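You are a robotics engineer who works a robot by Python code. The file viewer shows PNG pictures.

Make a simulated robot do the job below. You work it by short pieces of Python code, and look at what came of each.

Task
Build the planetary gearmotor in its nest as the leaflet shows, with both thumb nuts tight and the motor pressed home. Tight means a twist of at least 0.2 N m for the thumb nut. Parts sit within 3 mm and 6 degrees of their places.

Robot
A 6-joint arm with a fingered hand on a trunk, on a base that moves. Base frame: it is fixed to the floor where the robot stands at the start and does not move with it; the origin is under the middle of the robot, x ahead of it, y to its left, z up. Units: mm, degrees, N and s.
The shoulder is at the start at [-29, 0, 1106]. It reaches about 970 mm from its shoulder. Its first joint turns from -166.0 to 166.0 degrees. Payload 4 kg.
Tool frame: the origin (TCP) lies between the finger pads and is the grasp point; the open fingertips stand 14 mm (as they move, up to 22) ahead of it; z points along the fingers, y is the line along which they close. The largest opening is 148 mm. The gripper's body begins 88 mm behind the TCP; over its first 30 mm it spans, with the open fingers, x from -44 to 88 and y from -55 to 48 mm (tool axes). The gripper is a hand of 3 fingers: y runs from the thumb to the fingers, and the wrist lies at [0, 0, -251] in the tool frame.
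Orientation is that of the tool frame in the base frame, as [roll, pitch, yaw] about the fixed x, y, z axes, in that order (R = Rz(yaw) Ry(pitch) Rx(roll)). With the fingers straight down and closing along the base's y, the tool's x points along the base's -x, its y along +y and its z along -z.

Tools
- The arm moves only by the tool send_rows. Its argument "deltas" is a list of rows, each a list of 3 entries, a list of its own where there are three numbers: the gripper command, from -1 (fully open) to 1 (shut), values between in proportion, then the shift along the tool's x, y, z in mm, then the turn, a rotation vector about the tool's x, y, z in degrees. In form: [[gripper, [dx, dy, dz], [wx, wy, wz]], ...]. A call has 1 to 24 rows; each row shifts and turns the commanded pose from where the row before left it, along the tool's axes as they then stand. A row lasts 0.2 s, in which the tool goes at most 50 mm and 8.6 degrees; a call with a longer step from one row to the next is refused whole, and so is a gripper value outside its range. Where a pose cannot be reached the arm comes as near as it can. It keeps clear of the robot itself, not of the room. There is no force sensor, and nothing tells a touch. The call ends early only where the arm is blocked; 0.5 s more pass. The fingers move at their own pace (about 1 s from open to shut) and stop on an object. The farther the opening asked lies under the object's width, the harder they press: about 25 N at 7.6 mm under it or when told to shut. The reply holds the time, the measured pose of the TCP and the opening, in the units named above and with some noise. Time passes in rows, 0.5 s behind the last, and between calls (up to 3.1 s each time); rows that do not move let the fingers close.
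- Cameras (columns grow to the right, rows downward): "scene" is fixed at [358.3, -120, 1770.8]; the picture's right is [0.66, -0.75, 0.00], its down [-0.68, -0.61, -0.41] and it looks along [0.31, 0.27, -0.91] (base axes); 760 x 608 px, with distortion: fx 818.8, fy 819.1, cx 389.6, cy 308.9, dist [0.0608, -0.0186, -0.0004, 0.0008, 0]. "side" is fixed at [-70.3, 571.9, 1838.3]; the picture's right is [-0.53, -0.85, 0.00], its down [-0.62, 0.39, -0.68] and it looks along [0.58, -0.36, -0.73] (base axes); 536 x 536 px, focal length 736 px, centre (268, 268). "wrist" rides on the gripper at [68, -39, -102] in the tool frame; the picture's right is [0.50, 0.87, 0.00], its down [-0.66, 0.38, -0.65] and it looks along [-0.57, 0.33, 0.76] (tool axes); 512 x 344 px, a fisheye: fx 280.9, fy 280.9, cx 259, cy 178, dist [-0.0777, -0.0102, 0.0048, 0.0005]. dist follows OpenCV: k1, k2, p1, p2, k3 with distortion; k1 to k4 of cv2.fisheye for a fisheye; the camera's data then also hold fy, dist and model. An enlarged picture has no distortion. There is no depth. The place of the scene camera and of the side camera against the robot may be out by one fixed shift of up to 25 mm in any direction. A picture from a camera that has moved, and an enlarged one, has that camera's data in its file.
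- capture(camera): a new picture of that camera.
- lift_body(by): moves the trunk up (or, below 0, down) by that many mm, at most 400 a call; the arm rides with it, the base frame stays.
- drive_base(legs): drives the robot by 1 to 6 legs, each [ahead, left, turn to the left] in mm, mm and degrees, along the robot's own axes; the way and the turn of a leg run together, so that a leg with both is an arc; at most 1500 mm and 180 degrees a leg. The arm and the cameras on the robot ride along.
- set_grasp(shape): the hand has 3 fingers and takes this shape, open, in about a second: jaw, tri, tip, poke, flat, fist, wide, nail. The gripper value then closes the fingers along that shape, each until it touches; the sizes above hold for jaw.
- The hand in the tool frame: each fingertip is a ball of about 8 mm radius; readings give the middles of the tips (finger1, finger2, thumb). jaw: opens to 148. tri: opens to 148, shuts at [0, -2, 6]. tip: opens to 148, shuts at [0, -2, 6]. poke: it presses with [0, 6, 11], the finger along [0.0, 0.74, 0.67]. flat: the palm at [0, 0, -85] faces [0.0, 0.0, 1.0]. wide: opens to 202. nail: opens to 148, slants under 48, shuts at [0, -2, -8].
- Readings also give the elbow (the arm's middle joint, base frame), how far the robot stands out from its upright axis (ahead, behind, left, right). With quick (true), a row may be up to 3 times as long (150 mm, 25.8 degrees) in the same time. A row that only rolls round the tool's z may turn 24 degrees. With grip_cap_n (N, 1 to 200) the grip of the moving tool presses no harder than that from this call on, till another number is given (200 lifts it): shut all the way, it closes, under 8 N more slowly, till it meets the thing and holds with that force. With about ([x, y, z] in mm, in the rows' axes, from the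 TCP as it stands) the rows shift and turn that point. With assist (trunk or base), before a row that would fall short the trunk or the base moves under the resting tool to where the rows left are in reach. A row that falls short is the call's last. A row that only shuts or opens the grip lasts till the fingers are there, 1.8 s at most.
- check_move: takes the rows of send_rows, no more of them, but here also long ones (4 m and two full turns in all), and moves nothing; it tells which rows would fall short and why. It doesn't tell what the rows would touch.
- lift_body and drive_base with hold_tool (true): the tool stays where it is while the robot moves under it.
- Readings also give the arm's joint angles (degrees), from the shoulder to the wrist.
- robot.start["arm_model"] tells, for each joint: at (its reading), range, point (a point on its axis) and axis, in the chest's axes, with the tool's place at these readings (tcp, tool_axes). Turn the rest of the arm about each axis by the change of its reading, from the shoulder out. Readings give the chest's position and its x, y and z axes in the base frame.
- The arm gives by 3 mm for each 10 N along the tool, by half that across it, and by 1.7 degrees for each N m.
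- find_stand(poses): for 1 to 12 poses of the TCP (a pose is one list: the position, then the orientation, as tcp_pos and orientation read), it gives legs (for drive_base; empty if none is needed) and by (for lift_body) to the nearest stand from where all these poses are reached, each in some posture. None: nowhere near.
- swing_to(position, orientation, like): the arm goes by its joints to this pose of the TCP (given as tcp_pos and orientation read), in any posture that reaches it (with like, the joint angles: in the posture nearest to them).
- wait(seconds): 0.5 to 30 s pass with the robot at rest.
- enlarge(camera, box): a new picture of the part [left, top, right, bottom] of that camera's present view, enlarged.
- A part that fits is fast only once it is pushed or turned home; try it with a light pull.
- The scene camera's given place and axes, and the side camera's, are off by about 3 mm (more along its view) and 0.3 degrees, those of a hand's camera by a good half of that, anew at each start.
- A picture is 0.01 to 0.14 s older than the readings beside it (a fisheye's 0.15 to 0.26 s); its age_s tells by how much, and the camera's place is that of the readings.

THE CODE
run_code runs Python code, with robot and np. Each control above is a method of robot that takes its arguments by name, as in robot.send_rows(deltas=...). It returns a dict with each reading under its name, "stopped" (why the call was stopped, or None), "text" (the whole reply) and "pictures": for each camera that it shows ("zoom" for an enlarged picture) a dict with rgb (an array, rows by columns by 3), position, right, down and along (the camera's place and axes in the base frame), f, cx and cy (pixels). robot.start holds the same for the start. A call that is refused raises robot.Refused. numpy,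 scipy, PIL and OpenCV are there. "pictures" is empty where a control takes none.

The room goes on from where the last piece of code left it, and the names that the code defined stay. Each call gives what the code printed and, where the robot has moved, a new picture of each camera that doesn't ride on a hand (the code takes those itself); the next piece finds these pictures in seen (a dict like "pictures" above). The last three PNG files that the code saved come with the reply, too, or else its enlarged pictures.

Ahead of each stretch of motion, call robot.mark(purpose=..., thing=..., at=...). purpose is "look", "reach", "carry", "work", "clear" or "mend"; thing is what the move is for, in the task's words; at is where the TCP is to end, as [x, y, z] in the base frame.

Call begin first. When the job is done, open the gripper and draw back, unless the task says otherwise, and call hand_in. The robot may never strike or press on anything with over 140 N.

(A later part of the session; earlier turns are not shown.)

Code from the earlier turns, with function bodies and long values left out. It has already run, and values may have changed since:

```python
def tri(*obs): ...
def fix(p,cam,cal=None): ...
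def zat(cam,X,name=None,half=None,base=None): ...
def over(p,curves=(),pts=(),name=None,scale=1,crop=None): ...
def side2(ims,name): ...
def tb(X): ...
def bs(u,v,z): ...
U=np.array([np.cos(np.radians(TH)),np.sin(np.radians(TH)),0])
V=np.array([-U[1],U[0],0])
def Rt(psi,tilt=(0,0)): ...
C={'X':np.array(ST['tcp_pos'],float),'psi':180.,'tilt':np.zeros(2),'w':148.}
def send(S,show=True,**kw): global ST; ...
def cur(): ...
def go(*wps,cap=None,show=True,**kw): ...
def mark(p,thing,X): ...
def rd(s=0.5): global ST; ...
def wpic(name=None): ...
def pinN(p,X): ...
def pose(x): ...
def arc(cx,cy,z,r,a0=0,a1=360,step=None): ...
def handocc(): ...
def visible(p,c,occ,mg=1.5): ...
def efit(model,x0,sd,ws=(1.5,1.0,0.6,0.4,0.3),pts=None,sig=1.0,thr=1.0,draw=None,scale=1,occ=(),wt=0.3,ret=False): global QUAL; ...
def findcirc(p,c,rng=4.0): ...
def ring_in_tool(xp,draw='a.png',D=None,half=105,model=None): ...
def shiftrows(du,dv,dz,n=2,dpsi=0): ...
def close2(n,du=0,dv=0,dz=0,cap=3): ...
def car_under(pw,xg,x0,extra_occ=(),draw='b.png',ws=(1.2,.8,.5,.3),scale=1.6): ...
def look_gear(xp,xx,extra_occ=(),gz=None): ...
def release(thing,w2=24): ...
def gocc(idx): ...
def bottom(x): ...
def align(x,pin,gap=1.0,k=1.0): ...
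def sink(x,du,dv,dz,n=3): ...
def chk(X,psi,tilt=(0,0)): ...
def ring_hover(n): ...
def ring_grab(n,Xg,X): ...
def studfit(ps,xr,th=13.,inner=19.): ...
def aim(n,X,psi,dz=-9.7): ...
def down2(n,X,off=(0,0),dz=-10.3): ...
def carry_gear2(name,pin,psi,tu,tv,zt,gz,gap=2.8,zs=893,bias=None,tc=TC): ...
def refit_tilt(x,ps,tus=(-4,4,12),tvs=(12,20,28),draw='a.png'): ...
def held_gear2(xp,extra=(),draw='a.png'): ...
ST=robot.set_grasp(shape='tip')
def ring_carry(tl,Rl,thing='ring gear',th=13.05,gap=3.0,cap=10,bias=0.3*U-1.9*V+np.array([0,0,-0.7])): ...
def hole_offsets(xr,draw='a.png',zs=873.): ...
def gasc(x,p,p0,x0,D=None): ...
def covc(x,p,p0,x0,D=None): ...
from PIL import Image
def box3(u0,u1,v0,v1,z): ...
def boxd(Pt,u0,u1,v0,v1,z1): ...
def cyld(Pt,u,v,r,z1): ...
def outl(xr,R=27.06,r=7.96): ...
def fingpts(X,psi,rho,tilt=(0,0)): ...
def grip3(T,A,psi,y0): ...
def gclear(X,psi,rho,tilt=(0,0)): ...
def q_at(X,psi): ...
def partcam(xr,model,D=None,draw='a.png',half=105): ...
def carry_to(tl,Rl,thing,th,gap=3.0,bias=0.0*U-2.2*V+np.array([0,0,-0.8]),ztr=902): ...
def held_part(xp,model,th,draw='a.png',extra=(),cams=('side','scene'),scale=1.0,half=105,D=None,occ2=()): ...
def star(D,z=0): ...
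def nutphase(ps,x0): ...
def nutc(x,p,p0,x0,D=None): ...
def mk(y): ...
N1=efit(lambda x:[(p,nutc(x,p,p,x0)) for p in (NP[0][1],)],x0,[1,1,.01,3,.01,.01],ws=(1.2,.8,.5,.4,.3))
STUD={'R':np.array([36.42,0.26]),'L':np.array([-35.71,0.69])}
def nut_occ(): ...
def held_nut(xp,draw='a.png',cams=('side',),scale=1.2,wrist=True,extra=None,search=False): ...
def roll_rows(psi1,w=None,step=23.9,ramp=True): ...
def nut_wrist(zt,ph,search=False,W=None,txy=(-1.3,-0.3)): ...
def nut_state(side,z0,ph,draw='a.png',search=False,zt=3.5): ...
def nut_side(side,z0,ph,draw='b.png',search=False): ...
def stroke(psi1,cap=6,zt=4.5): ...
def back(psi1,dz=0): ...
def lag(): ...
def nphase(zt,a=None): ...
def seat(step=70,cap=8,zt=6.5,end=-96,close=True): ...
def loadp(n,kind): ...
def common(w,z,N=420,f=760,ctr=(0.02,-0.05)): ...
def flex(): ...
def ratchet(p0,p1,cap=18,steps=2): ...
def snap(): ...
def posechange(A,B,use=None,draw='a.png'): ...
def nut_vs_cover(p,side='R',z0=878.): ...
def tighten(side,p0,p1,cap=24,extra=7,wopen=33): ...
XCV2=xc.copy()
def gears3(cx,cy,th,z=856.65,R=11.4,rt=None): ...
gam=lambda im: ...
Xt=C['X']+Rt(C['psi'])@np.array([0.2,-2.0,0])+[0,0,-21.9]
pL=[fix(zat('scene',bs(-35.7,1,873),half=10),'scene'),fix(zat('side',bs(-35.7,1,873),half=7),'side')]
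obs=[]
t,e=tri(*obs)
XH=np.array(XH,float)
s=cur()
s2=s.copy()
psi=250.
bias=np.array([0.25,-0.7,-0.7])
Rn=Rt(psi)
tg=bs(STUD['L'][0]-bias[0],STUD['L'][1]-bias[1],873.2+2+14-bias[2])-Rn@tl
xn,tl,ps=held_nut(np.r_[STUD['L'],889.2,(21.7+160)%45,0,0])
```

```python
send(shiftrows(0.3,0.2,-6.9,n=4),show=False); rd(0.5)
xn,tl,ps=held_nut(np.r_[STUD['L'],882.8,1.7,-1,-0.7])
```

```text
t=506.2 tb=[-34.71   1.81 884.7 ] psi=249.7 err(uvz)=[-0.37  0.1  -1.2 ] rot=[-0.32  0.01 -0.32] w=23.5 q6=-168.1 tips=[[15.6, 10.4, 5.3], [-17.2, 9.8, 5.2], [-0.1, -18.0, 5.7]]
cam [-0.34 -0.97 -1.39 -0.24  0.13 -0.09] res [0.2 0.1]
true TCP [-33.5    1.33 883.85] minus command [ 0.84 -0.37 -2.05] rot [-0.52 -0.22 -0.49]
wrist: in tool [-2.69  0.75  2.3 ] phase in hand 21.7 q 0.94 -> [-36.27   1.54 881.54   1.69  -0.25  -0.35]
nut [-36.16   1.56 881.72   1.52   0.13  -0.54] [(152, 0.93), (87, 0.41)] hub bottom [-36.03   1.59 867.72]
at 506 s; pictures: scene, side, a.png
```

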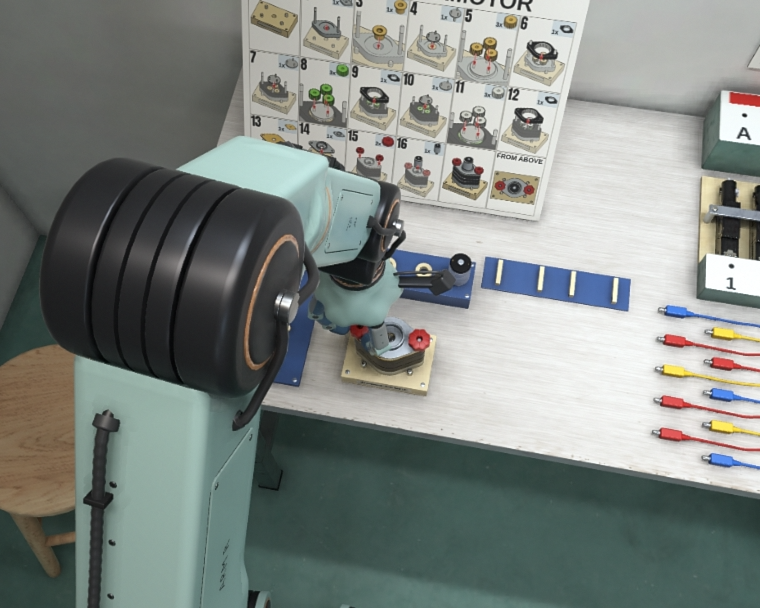

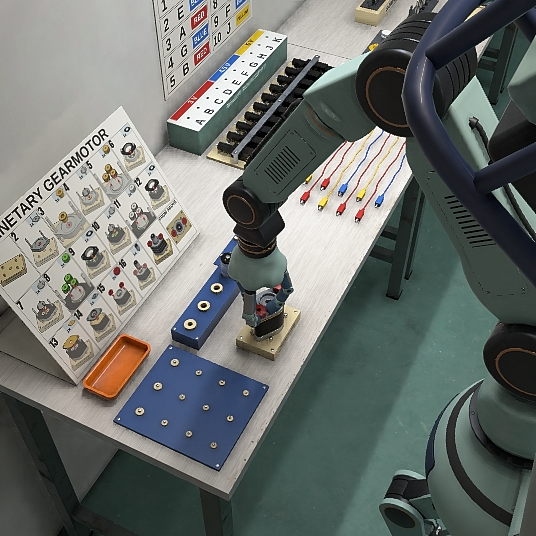

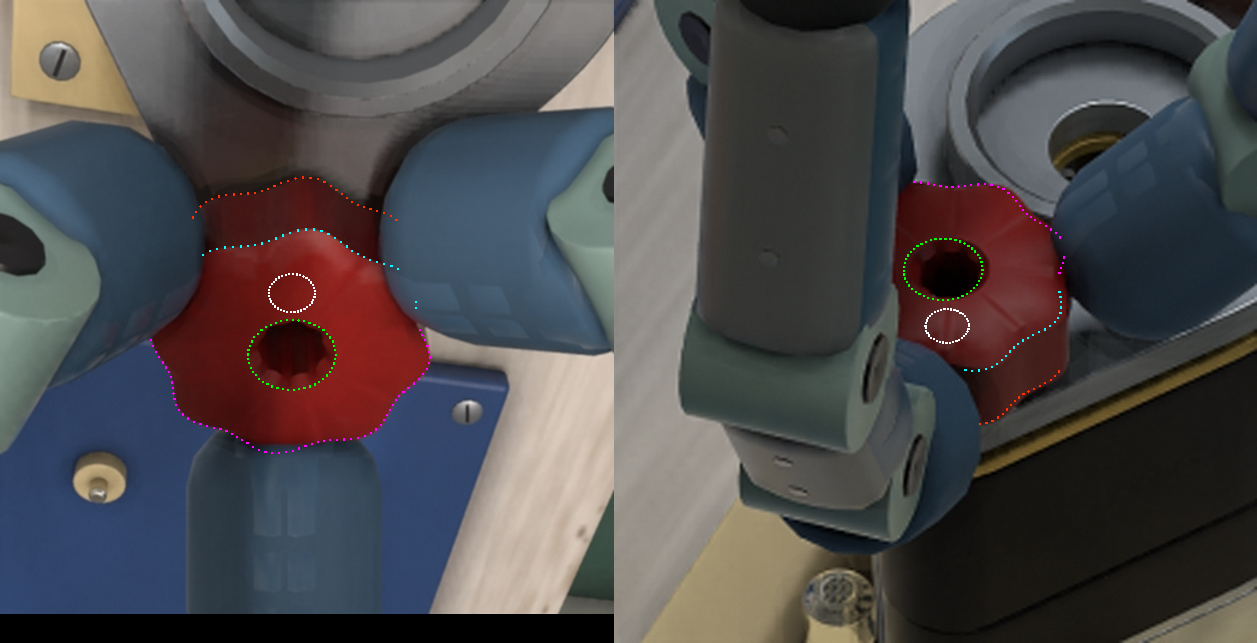

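```python
mark('work','thumb nut',bs(-35.5,1.3,885.9))
s=cur(); s[6]=29; s2=s.copy(); s2[:3]=bs(-35.5,1.3,886.1); send([s,s2],show=False)
x=nut_side('L',881.4,1.6)
s=cur(); s[6]=0; s2=s.copy(); s2[2]-=0.4; send([s,s2],grip_cap_n=6,show=False); a0,tl=nphase(3.5)
send(roll_rows(-86)); a,tl=nphase(3.5)
```

```text
side [-35.77   1.13 881.69   1.95  -0.05   0.08] [(100, 0.88)]
psi 250 w 23.3 in tool [-2.27  0.2   1.25] phase 22.1 q 0.91 yaw 1.7 lag -0.32 psi+q6 82.2
t=512.7 tb=[-35.15   1.48 884.5 ] psi=-86.0 err(uvz)=[ 0.35  0.18 -1.2 ] rot=[ 0.    0.   -0.02] w=22.9 q6=167.3 tips=[[17.0, 10.0, 5.3], [-16.6, 9.9, 6.0], [-0.5, -19.0, 5.7]]
psi -86 w 22.9 in tool [-1.98  0.07  2.84] phase 27.5 q 0.89 yaw 31.4 lag -0.02 psi+q6 81.3
at 513 s; pictures: scene, side, b.png, a.png
```

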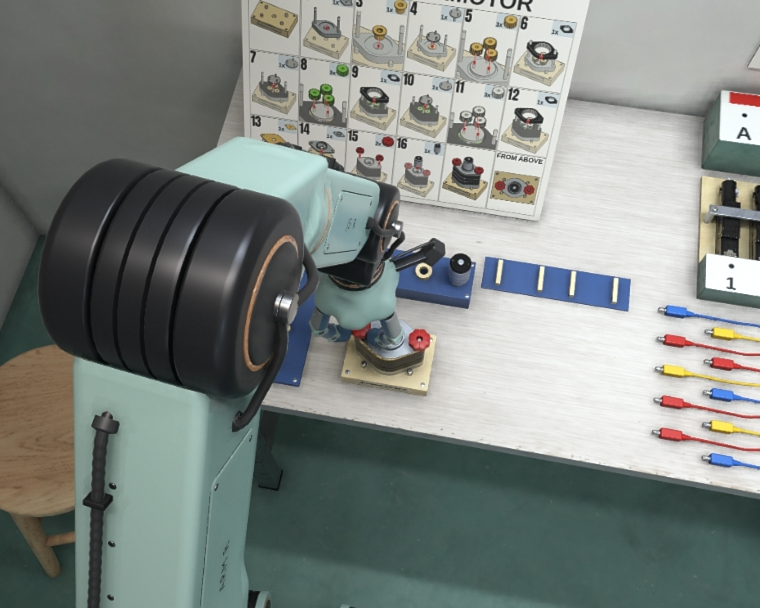

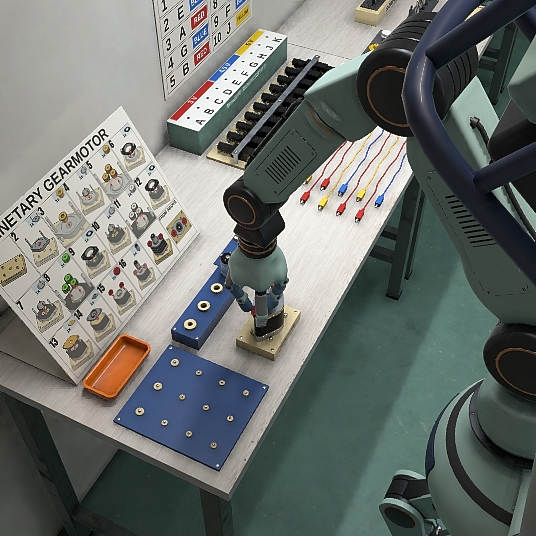

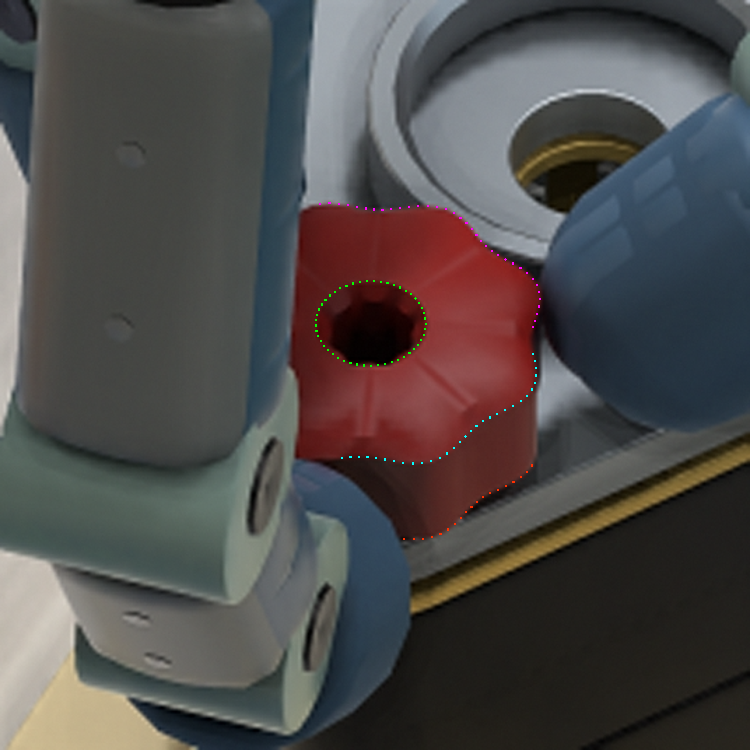

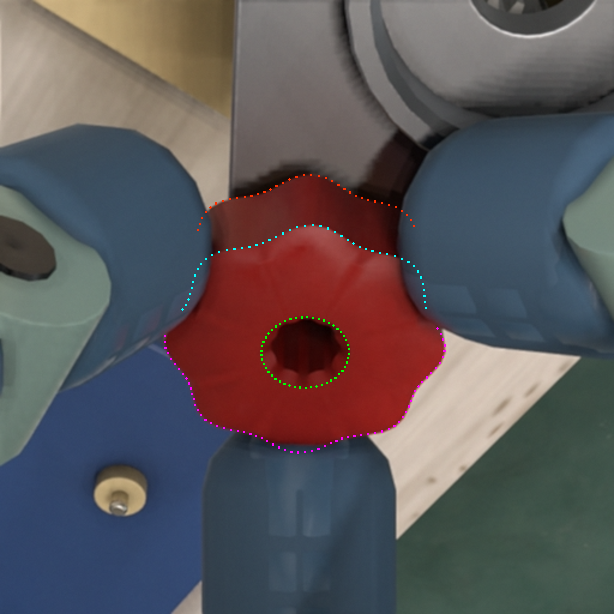

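```python
TURN=[336-5.4]
back(250,dz=1.6)
x=nut_side('L',880.7,31.4); W,P0,pn,xw,tl,q=nut_wrist(4.5,31.4,True); print(tl,q)
```

```text
t=517.8 tb=[-34.46   1.07 886.1 ] psi=250.0 err(uvz)=[ 1.04 -0.23 -1.2 ] rot=[ 0.16  0.15 -0.02] w=28.5 q6=-168.7 tips=[[19.3, 11.1, 6.0], [-18.5, 10.5, 5.1], [0.8, -22.7, 5.7]]
side [-35.77   1.28 880.14  31.41  -0.02  -0.01] [(102, 0.95)]
[-2.56  0.75  5.79] 0.96
at 518 s; pictures: scene, side, b.png
```

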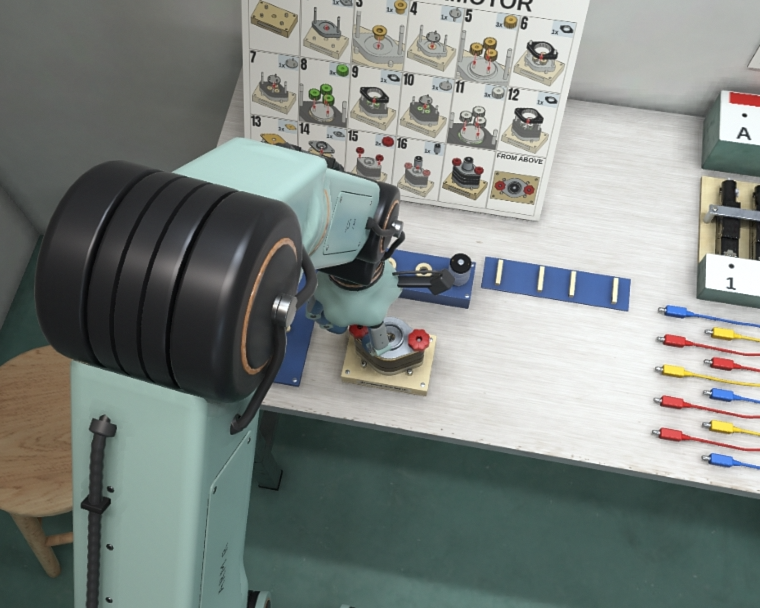

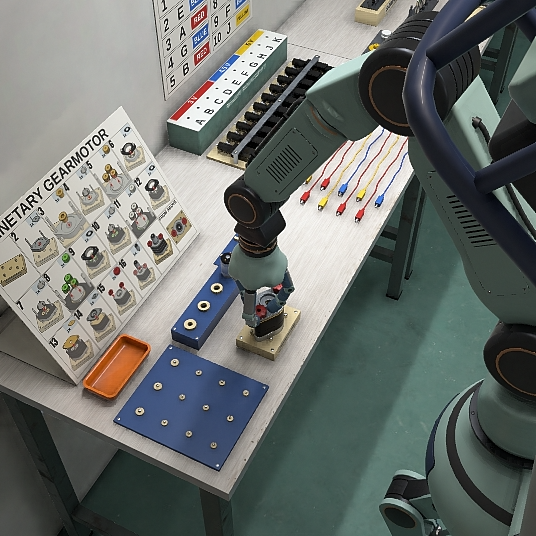

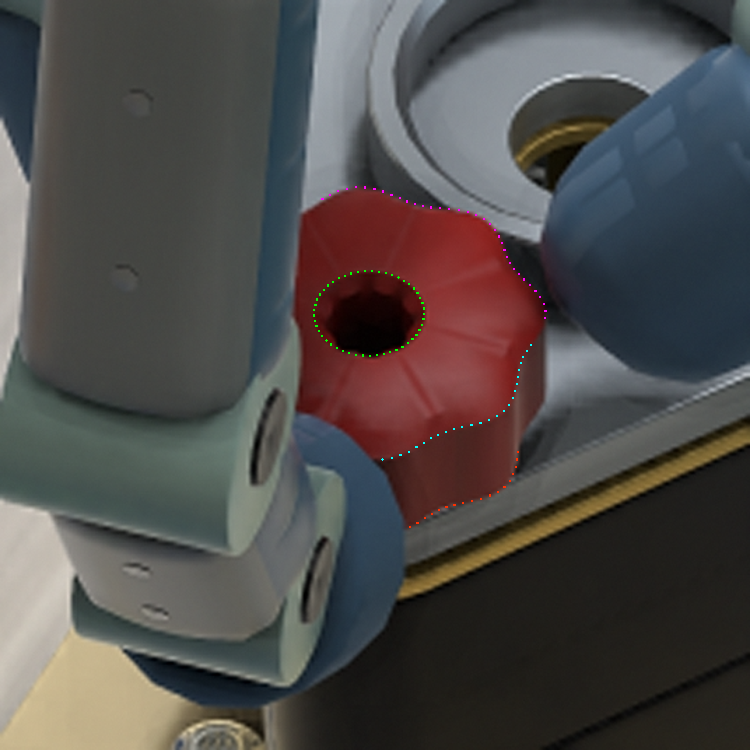

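```python
def stroke2(psi1,zt,shift=None,cap=6):
    s=cur()
    if shift is not None: s[:3]+=shift; rows=[s.copy()]
    else: rows=[]
    s[6]=0; send(rows+[s],grip_cap_n=cap,show=False); a0,tl=nphase(zt); p0=C['psi']
    send(roll_rows(psi1),show=False); a,tl=nphase(tl[2]); d=(a-a0+15)%45-15; TURN.append(p0-psi1-d); print('slip %.1f total %.0f'%(d,sum(TURN))); return (a+C['psi'])%45,d
ph,d=stroke2(-86,5.0,shift=-0.8*U-0.4*V+np.array([0,0,-0.6]))
back(250); x=nut_side('L',879.4,ph); W,P0,pn,xw,tl,q=nut_wrist(5.7,ph,True); print(tl,q)
if abs(d)<7 and 4.8<tl[2]<6.8 and np.hypot(tl[0]+1.45,tl[1]+0.5)<1.8:
    ph,d=stroke2(-86,tl[2])
    back(250); x=nut_side('L',878.5,ph); W,P0,pn,xw,tl,q=nut_wrist(6.5,ph,True); print(tl,q)
```

```text
psi 250 w 23.3 in tool [-1.7   0.07  4.12] phase 6.4 q 0.84 yaw 31.3 lag -0.02 psi+q6 81.5
psi -86 w 22.3 in tool [-1.2   0.14  5.31] phase 10.3 q 0.92 yaw 14.3 lag -0.02 psi+q6 81.7
slip 3.8 total 663
t=529.1 tb=[-36.42   1.32 884.9 ] psi=250.2 err(uvz)=[-0.12  0.42 -1.8 ] rot=[ 0.   -0.    0.18] w=28.5 q6=-168.4 tips=[[19.9, 12.1, 6.7], [-19.3, 11.2, 6.5], [0.3, -21.6, 5.9]]
side [-35.77   1.19 878.32  14.21  -0.02  -0.  ] [(110, 0.94)]
[-1.93  1.48  5.99] 0.93
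at 529 s; pictures: scene, side, a.png, b.png
```

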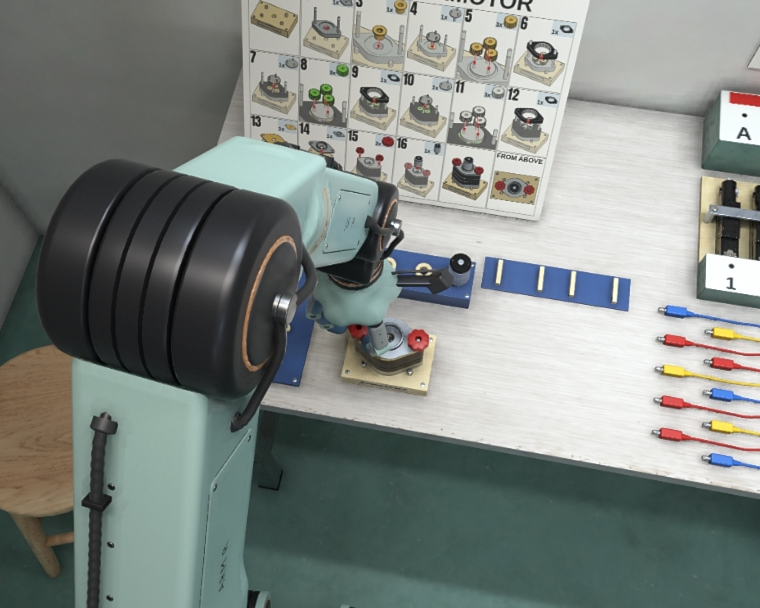

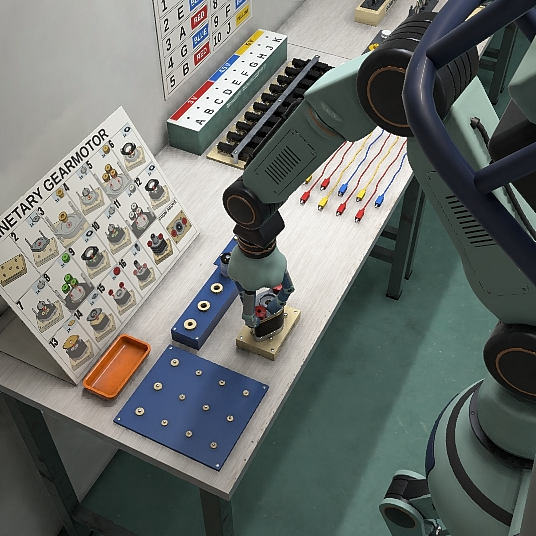

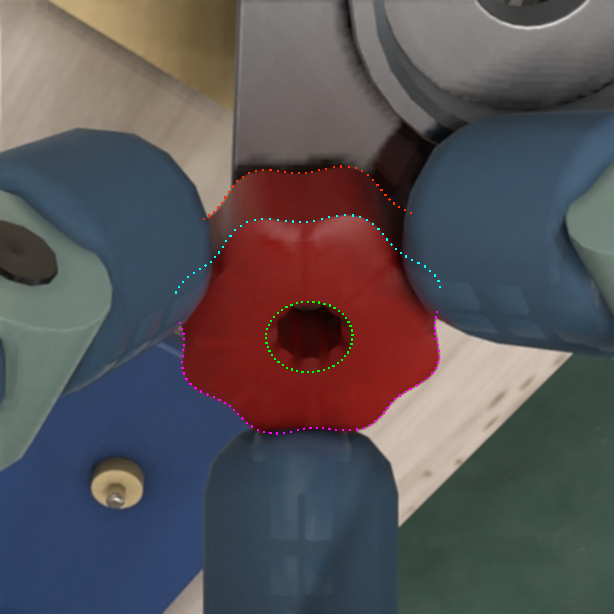

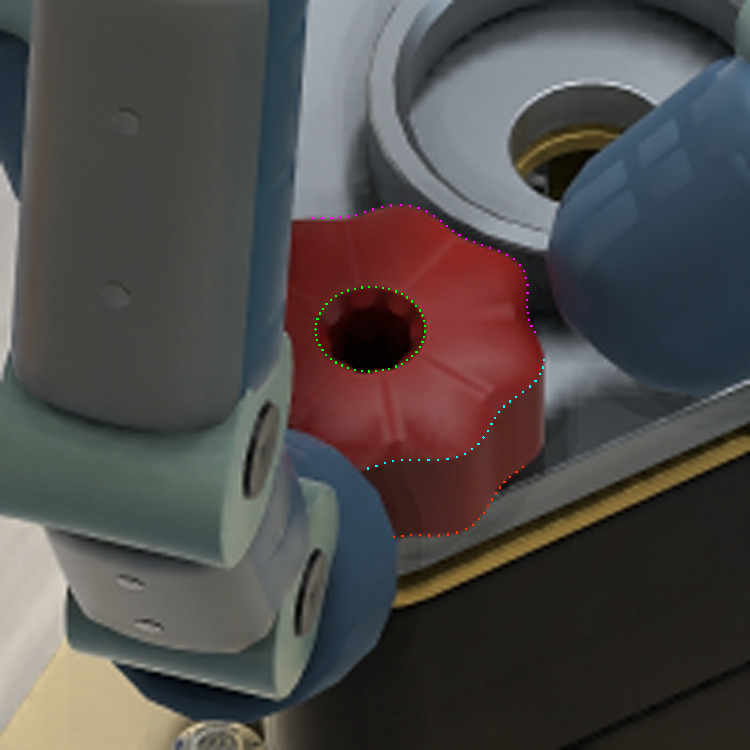

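```python
def nuts_fixed(zL,phL,draw='b.png'):
    ps=[fix(zat(c,bs(0,0,865),half=h),c) for c,h in(('side',34),('scene',45))]; O=handocc(); out=[]
    for x1 in (np.r_[STUD['R'],877.5,29.4,0,0],np.r_[STUD['L'],zL,phL,0,0]):
        xn=efit(lambda x:[(p,nutc(x,p,p,x1)) for p in ps],x1,[1,1,1,3,.3,.3],ws=(1.5,1.,.6,.4,.3),occ=O); print('nut',xn,QUAL); out.append((xn,x1))
    side2([over(p,[c[v] for xn,x1 in out for c in nutc(xn,p,p,x1) for v in[visible(p,c,O,-1)] if v.any()],scale=1.4) for p in ps],draw); return [o[0] for o in out]
nR,nL=nuts_fixed(879.2,14.2)
W,P0,pn,xw,tl,q=nut_wrist(6,14.2,True); print(tl,q,tb(C['X']))
```

```text
nut [ 35.23  -0.79 876.73  30.81  -0.1    0.01] [(2, 0.5), (191, 0.99)]
nut [-36.76   0.75 879.74  13.9   -0.03  -0.03] [(109, 0.9), (27, 0.93)]
[-1.93  1.47  5.98] 0.94 [-36.3   0.9 886.7]
at 529 s; pictures: b.png
```

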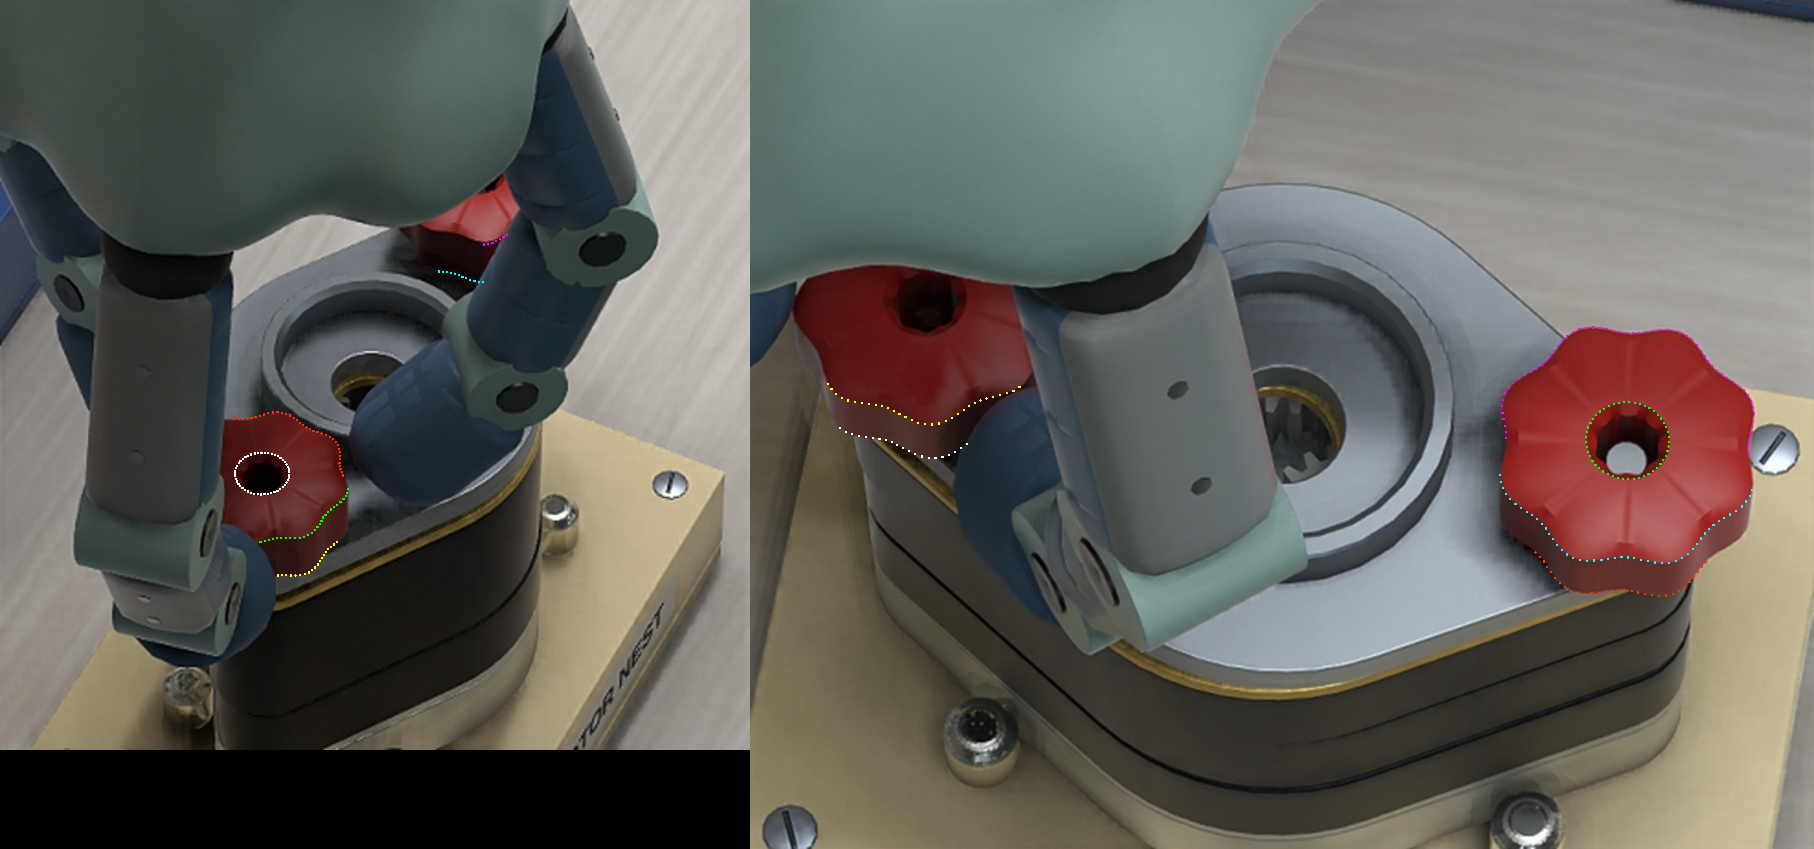

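```python
ph,d=stroke2(-86,5.5,shift=0.3*U-0.6*V+np.array([0,0,-0.4]))
back(250); nR,nL=nuts_fixed(878.8,ph); W,P0,pn,xw,tl,q=nut_wrist(6.3,ph,True); print(tl,q)
```

```text
psi 250 w 21.2 in tool [-2.22  0.21  5.48] phase 34.4 q 0.88 yaw 14.3 lag -0.12 psi+q6 81.7
psi -86 w 21.1 in tool [-2.27  0.21  5.61] phase 36.1 q 0.91 yaw 39.7 lag -0.52 psi+q6 81.7
slip 1.7 total 997
t=538.5 tb=[-37.55   0.6  883.8 ] psi=249.8 err(uvz)=[-1.55  0.3  -2.5 ] rot=[-0.2  -0.25 -0.22] w=28.8 q6=-167.3 tips=[[19.1, 10.9, 5.9], [-19.5, 11.2, 5.5], [-0.8, -23.7, 6.7]]
nut [ 35.97   0.17 876.84  32.26  -0.08   0.02] [(0, 0), (191, 0.99)]
nut [-36.07  -0.09 878.86  44.02  -0.04   0.1 ] [(113, 0.92), (26, 1.0)]
[-1.08  0.36  5.57] 0.94
at 539 s; pictures: scene, side, a.png, b.png
```

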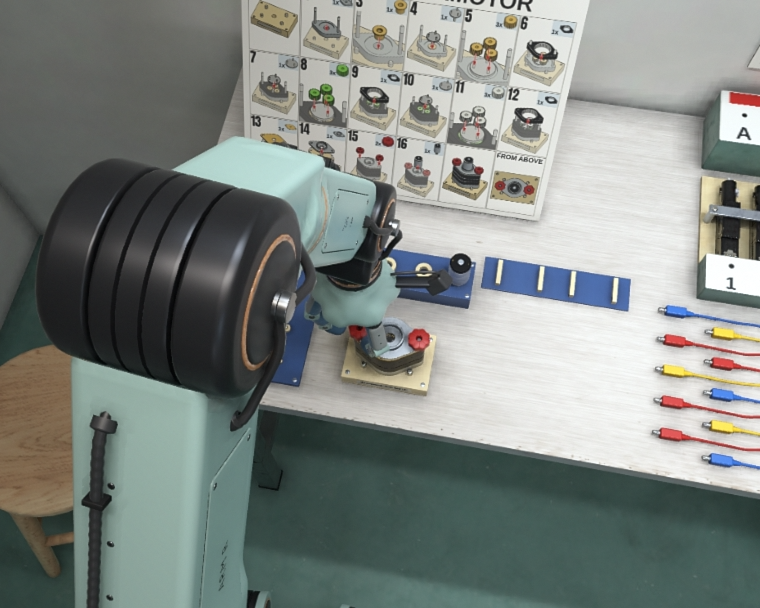

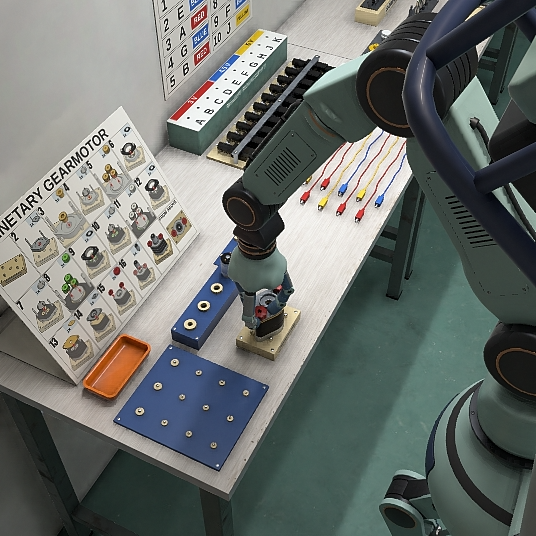

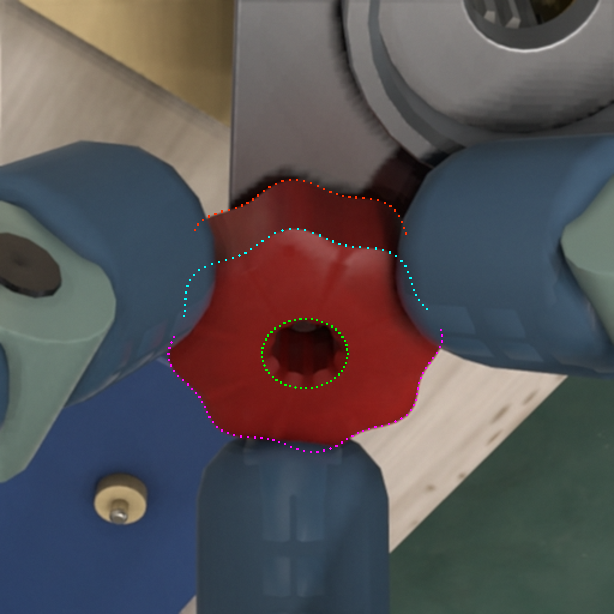

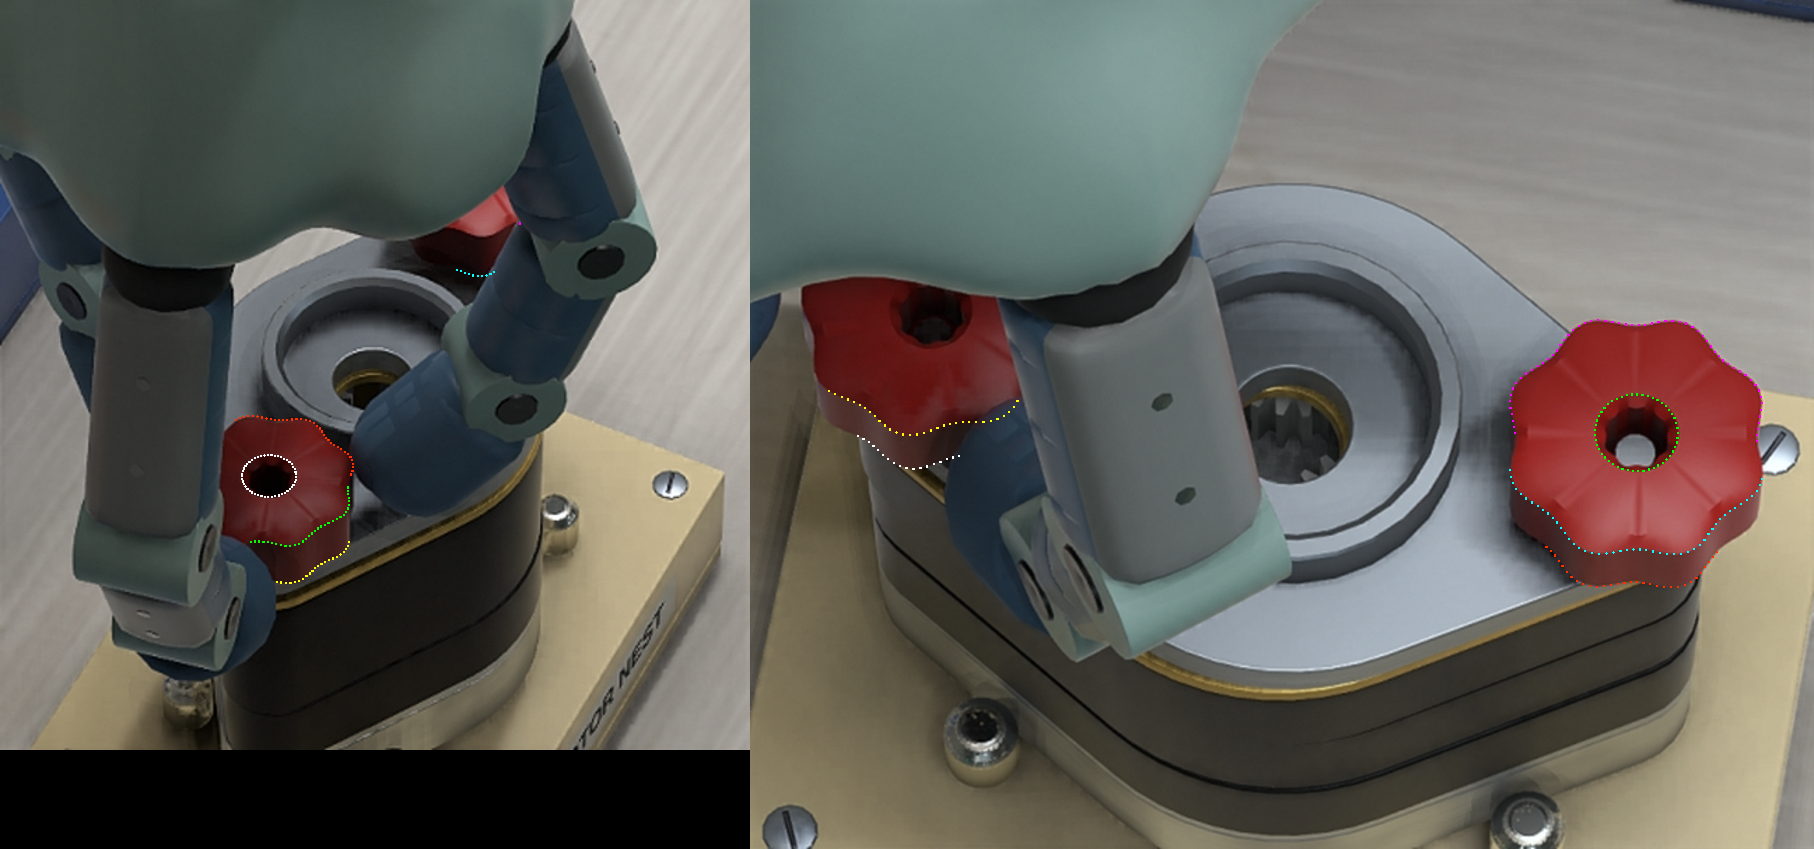

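```python
TURN.append(-3)
s=cur(); s[:3]+=0.2*U-0.2*V+[0,0,0.2]; s2=s.copy(); s2[6]=0; send([s,s2],grip_cap_n=8,show=False); a0,tl=nphase(6.)
for p1 in (20,-35,-86):
    p0=C['psi']; send(roll_rows(p1,ramp=(p0-p1>100)),show=False); a,tl=nphase(tl[2]); d=(a-a0+10)%45-10; a0=a; TURN.append(p0-p1-d); print('slip %.1f total %.0f'%(d,sum(TURN)))
    if d>6: break
```

```text
psi 250 w 21.3 in tool [-1.09  0.59  6.88] phase 19.2 q 0.94 yaw 43.8 lag -0.52 psi+q6 82.9
psi 20 w 20.6 in tool [-1.33  0.17  7.03] phase 23.8 q 0.87 yaw 43.5 lag -0.32 psi+q6 82.6
slip 4.6 total 1220
psi -35 w 20.1 in tool [-1.58 -0.32  7.58] phase 25.6 q 0.92 yaw 35.2 lag -0.12 psi+q6 81.3
slip 1.8 total 1273
psi -86 w 20.3 in tool [-1.82  0.01  7.96] phase 30.8 q 0.95 yaw 34.6 lag -0.22 psi+q6 81.9
slip 5.2 total 1319
at 544 s; pictures: scene, side, a.png
```

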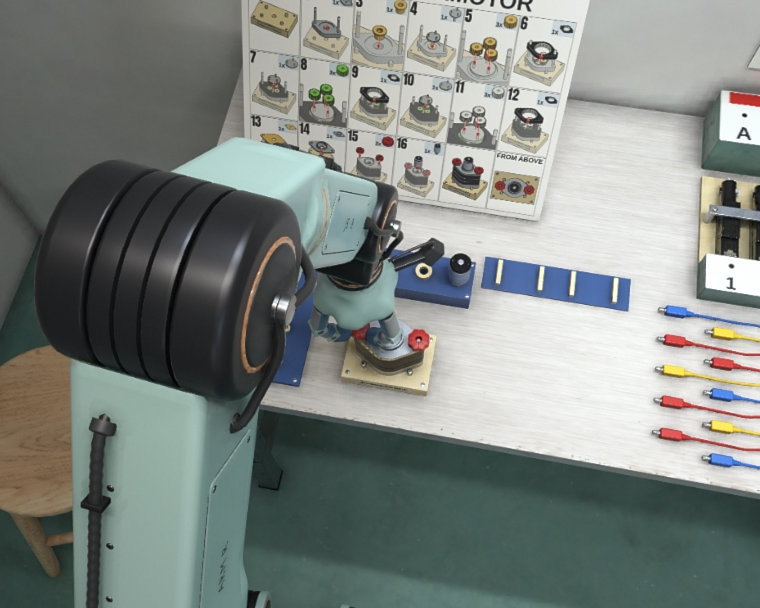

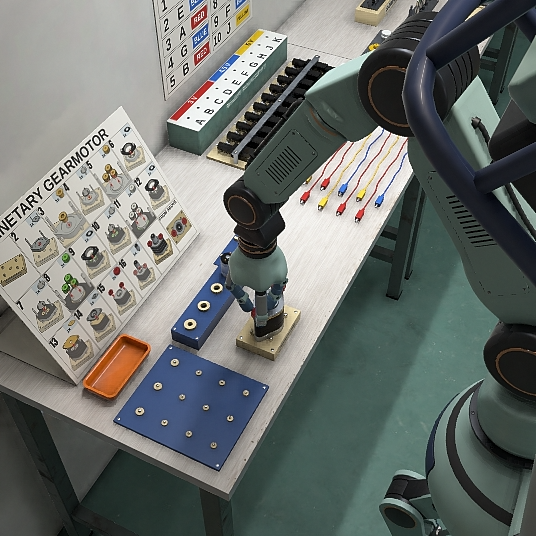

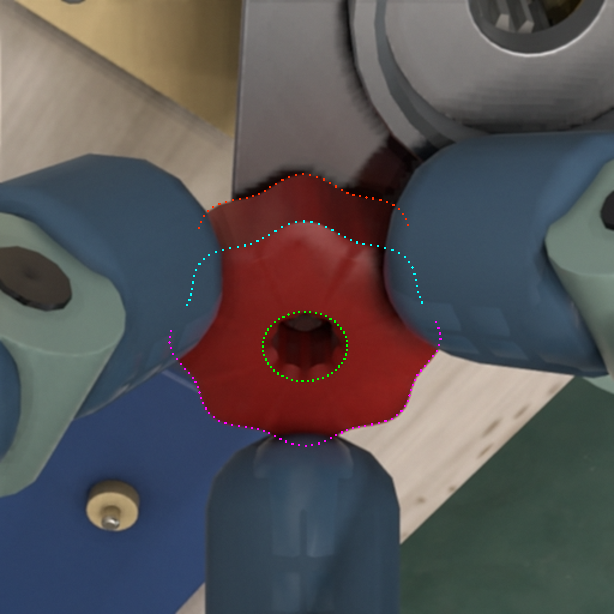

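```python
def nyaw(zt,txy=(-1.8,0.1),name='a.png'):
    W,P0,pn,xw,tl,q=nut_wrist(zt,0,True,txy=txy)
    if q<0.72: W,P0,pn,xw,tl,q=nut_wrist(zt,0,True,txy=(-3.2,0.3))
    over(pn,nutc(xw,pn,pn,xw),scale=1.2,name=name); return xw[3]%45,tl,q
s=cur(); s[6]=31; send([s],show=False)
rows=roll_rows(16,ramp=True); t=rows[-1].copy(); rows+=[t+np.r_[0,0,-d,0,0,0,0] for d in(2.5,5,6.2)]; send(rows,show=False)
y0,tl,q=nyaw(1.5); print('open',y0,tl,q)
```

```text
open 35.54709163483004 [-1.94 -0.28  2.37] 0.97
at 547 s; pictures: scene, side, a.png
```

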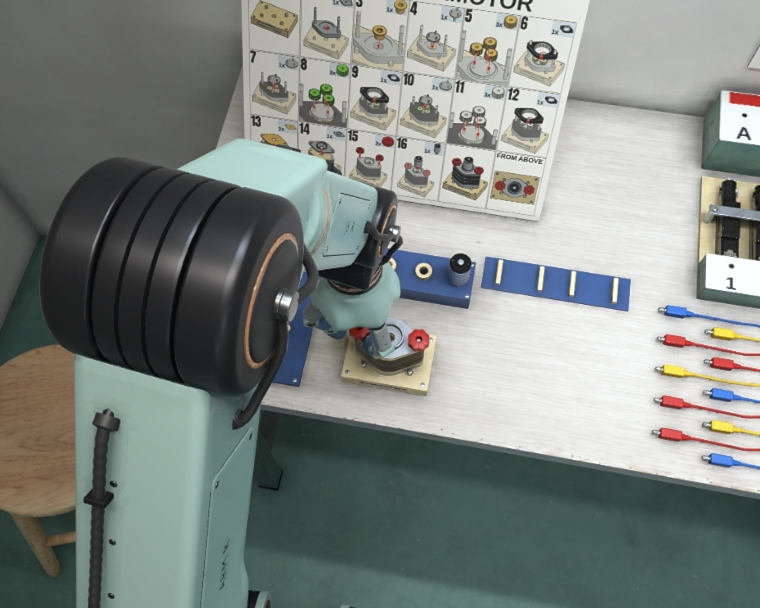

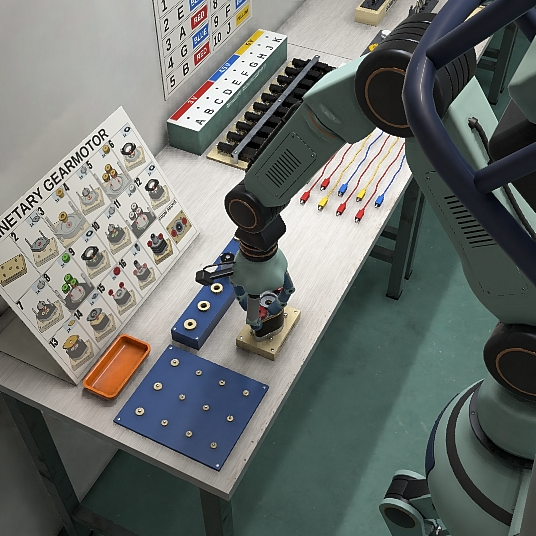

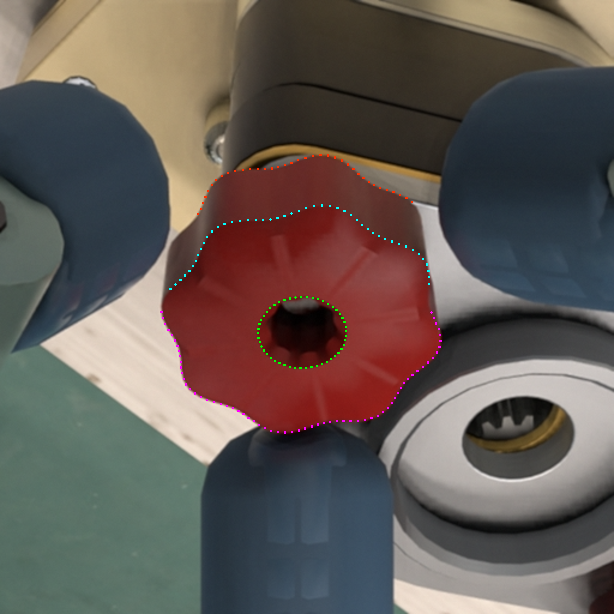

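```python
TOT=1318.; YAW=35.5
def upd(y):
    global TOT,YAW
    d=(YAW-y+4)%45-4; TOT+=d; YAW=y; return d
def rstroke(first=False,split=False,p0=17,p1=-20,cap=18):
    if not first:
        s=cur(); s[6]=31; send([s],show=False); send(roll_rows(p0,ramp=False),show=False)
    s=cur(); rows=[]
    if first: s[2]-=0.7; rows=[s.copy()]
    s[6]=0; send(rows+[s],grip_cap_n=cap,show=False); y,tl,q=nyaw(1.5); d=upd(y); print('grip: +%.1f'%d,tl,q)
    if tl[2]>2.8: print('too shallow'); return None
    for p in ([(C['psi']+p1)/2,p1] if split else [p1]):
        send(roll_rows(p,step=6.5,ramp=False),show=False); y,tl,q=nyaw(tl[2]); d=upd(y); print('  turned %.1f total %.0f'%(d,TOT),tl,q,'lag %.2f'%lag(),ST['fingertips'])
        if d<(6 if split else 20): return False
    return True
for k in range(3):
    r=rstroke(first=(k==0),split=(TOT>1400))
    if not r: break
```

```text
grip: +0.1 [-0.6  -0.19  0.49] 0.97
  turned 25.4 total 1344 [-0.52 -0.18 -0.35] 0.85 lag -0.22 [[17.6, 8.4, 6.3], [-14.2, 10.7, 4.7], [-0.6, -17.6, 6.6]]
grip: +0.1 [-0.91 -0.21 -0.88] 0.89
  turned 24.7 total 1368 [-0.11 -0.34 -0.99] 0.88 lag 0.28 [[18.1, 8.4, 5.0], [-13.1, 10.9, 4.6], [-0.2, -16.9, 5.5]]
grip: +0.0 [-1.09  0.23  0.16] 0.95
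  turned 17.9 total 1386 [-0.92 -0.03 -0.54] 0.85 lag -0.12 [[16.5, 5.0, 4.1], [-12.5, 9.9, 4.6], [-0.1, -16.0, 5.2]]
at 559 s; pictures: scene, side, a.png
```

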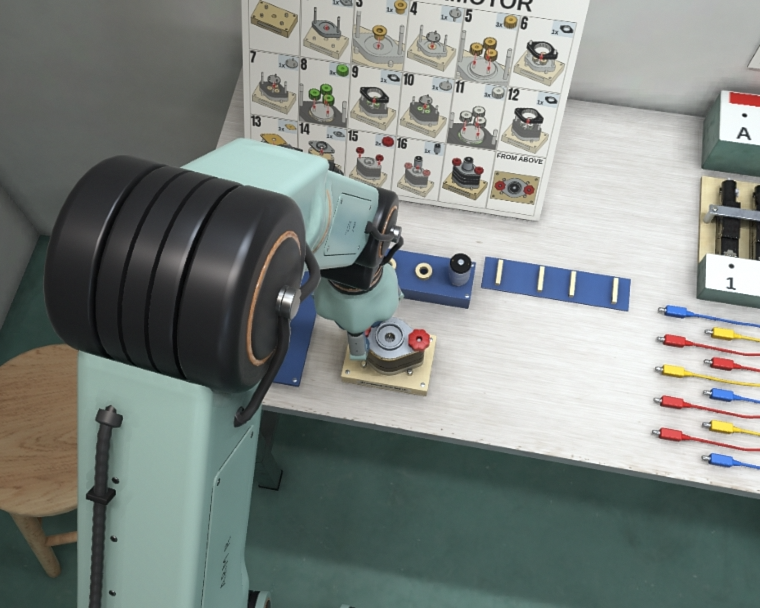

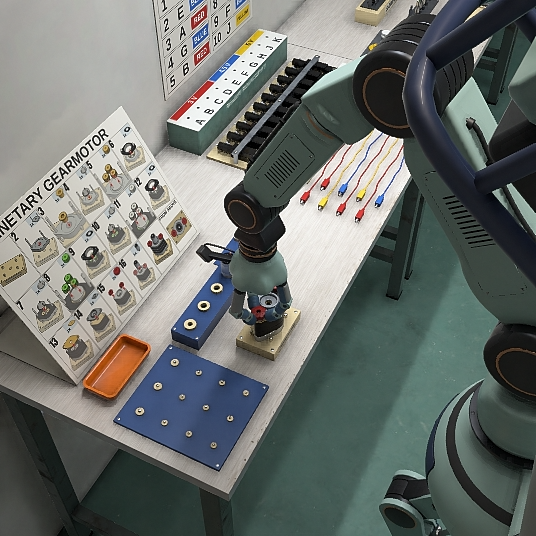

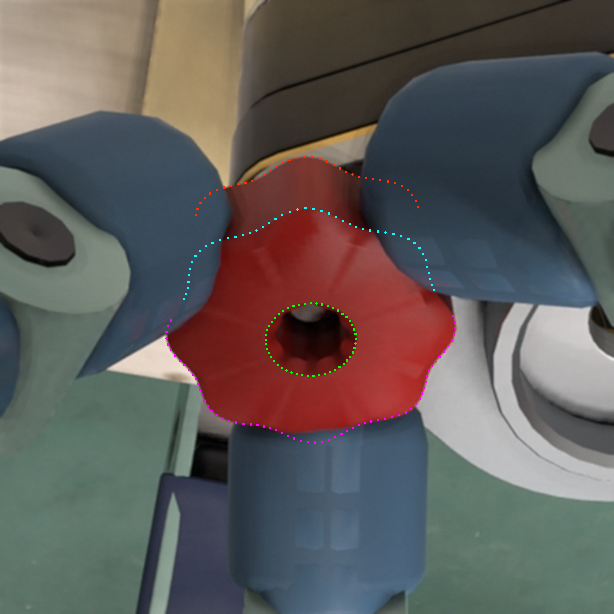

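```python
W=wpic('a.png'); y,tl,q=nyaw(-0.5,name='b.png'); print(upd(y),TOT,tl,q)
```

```text
0.11924847750102607 1386.3747785505457 [-1.01 -0.02 -0.38] 0.83
at 559 s; pictures: a.png, b.png
```

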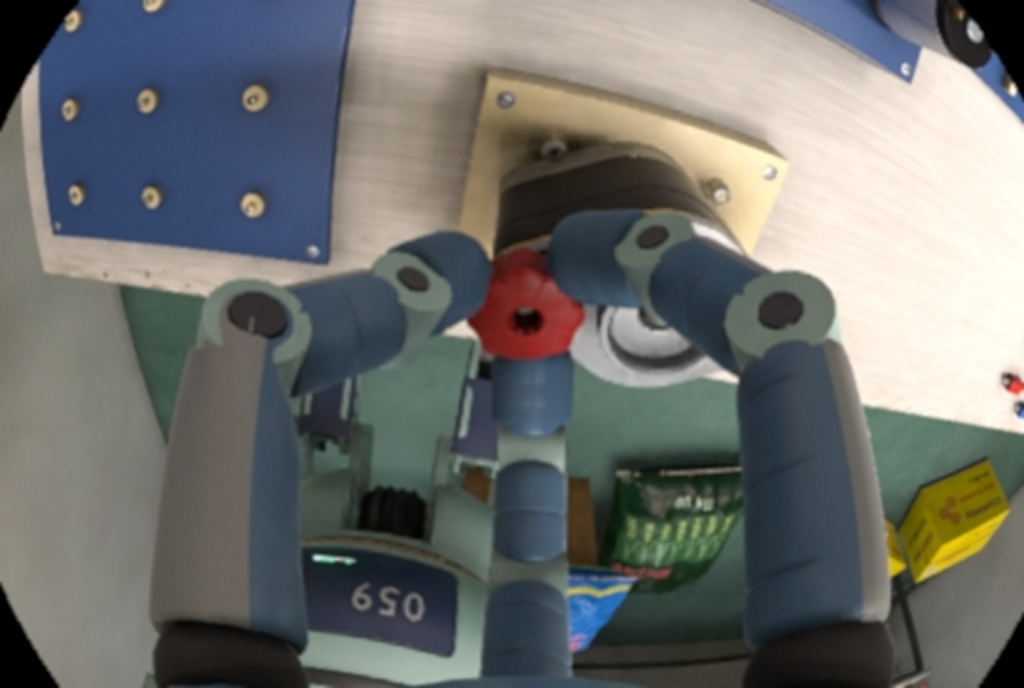

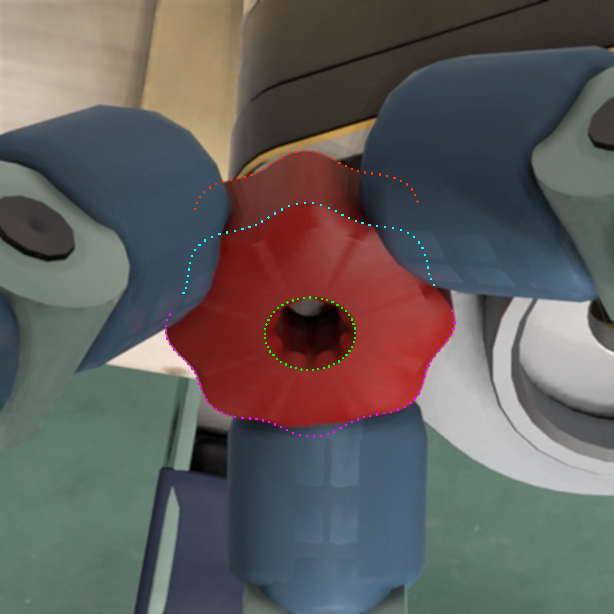

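```python
BOX=[(115,80),(55,75),(240,42),(400,70),(328,262),(468,255)]; USE={0:790,1:790,2:800,3:795,4:90,5:120}
def snap():
    W=wpic(); Z=[robot.enlarge(camera='wrist',box=[u-42,v-42,u+42,v+42])['pictures']['zoom'] for u,v in BOX]
    return dict(W=W,Z=Z,st=dict(ST))
rd(0.5); A=snap(); y,tl,q=nyaw(-0.5); print(upd(y),TOT,tl,q)
s=cur(); s[6]=31; send([s]); rd(0.5); B=snap(); d=posechange(A,B,USE)
y,tl,q=nyaw(0.,name='b.png'); print(upd(y),TOT,tl,q)
side2([Image.fromarray(z['rgb']).resize((316,316)) for z in A['Z']],'c.png')
```

```text
t=559.8 tb=[-35.77   0.46 877.3 ] psi=-20.0 err(uvz)=[ 0.03  0.36 -2.3 ] rot=[ 0.03  0.09 -0.02] w=20.9 q6=101.2 tips=[[15.4, 7.2, 5.4], [-14.9, 9.6, 6.2], [-0.5, -17.2, 4.3]]
5.521617225370017 1391.8963957759156 [-1.9  -0.21 -0.65] 0.83
t=560.7 tb=[-37.44  -1.92 877.7 ] psi=-20.2 err(uvz)=[-1.64 -2.02 -1.9 ] rot=[ 0.03  0.09 -0.22] w=31.7 q6=101.4 tips=[[19.5, 10.1, 5.3], [-19.1, 11.7, 4.9], [-0.3, -21.4, 5.4]]
t=561.2 tb=[-37.51  -1.64 877.8 ] psi=-20.2 err(uvz)=[-1.71 -1.74 -1.8 ] rot=[ 0.03  0.09 -0.22] w=30.2 q6=101.5 tips=[[19.4, 11.2, 5.1], [-20.8, 10.8, 5.8], [-0.2, -22.4, 6.1]]
n 100 median res 0.06 shift uvz [ 0.32 -0.94 -0.  ] rot uvz [-0.05 -0.01 -0.22] => twist 0.13 N m
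0.5916734608406315 1392.4880692367562 [-1.17 -0.86 -0.73] 0.95
at 561 s; pictures: scene, side, a.png, b.png, c.png
```

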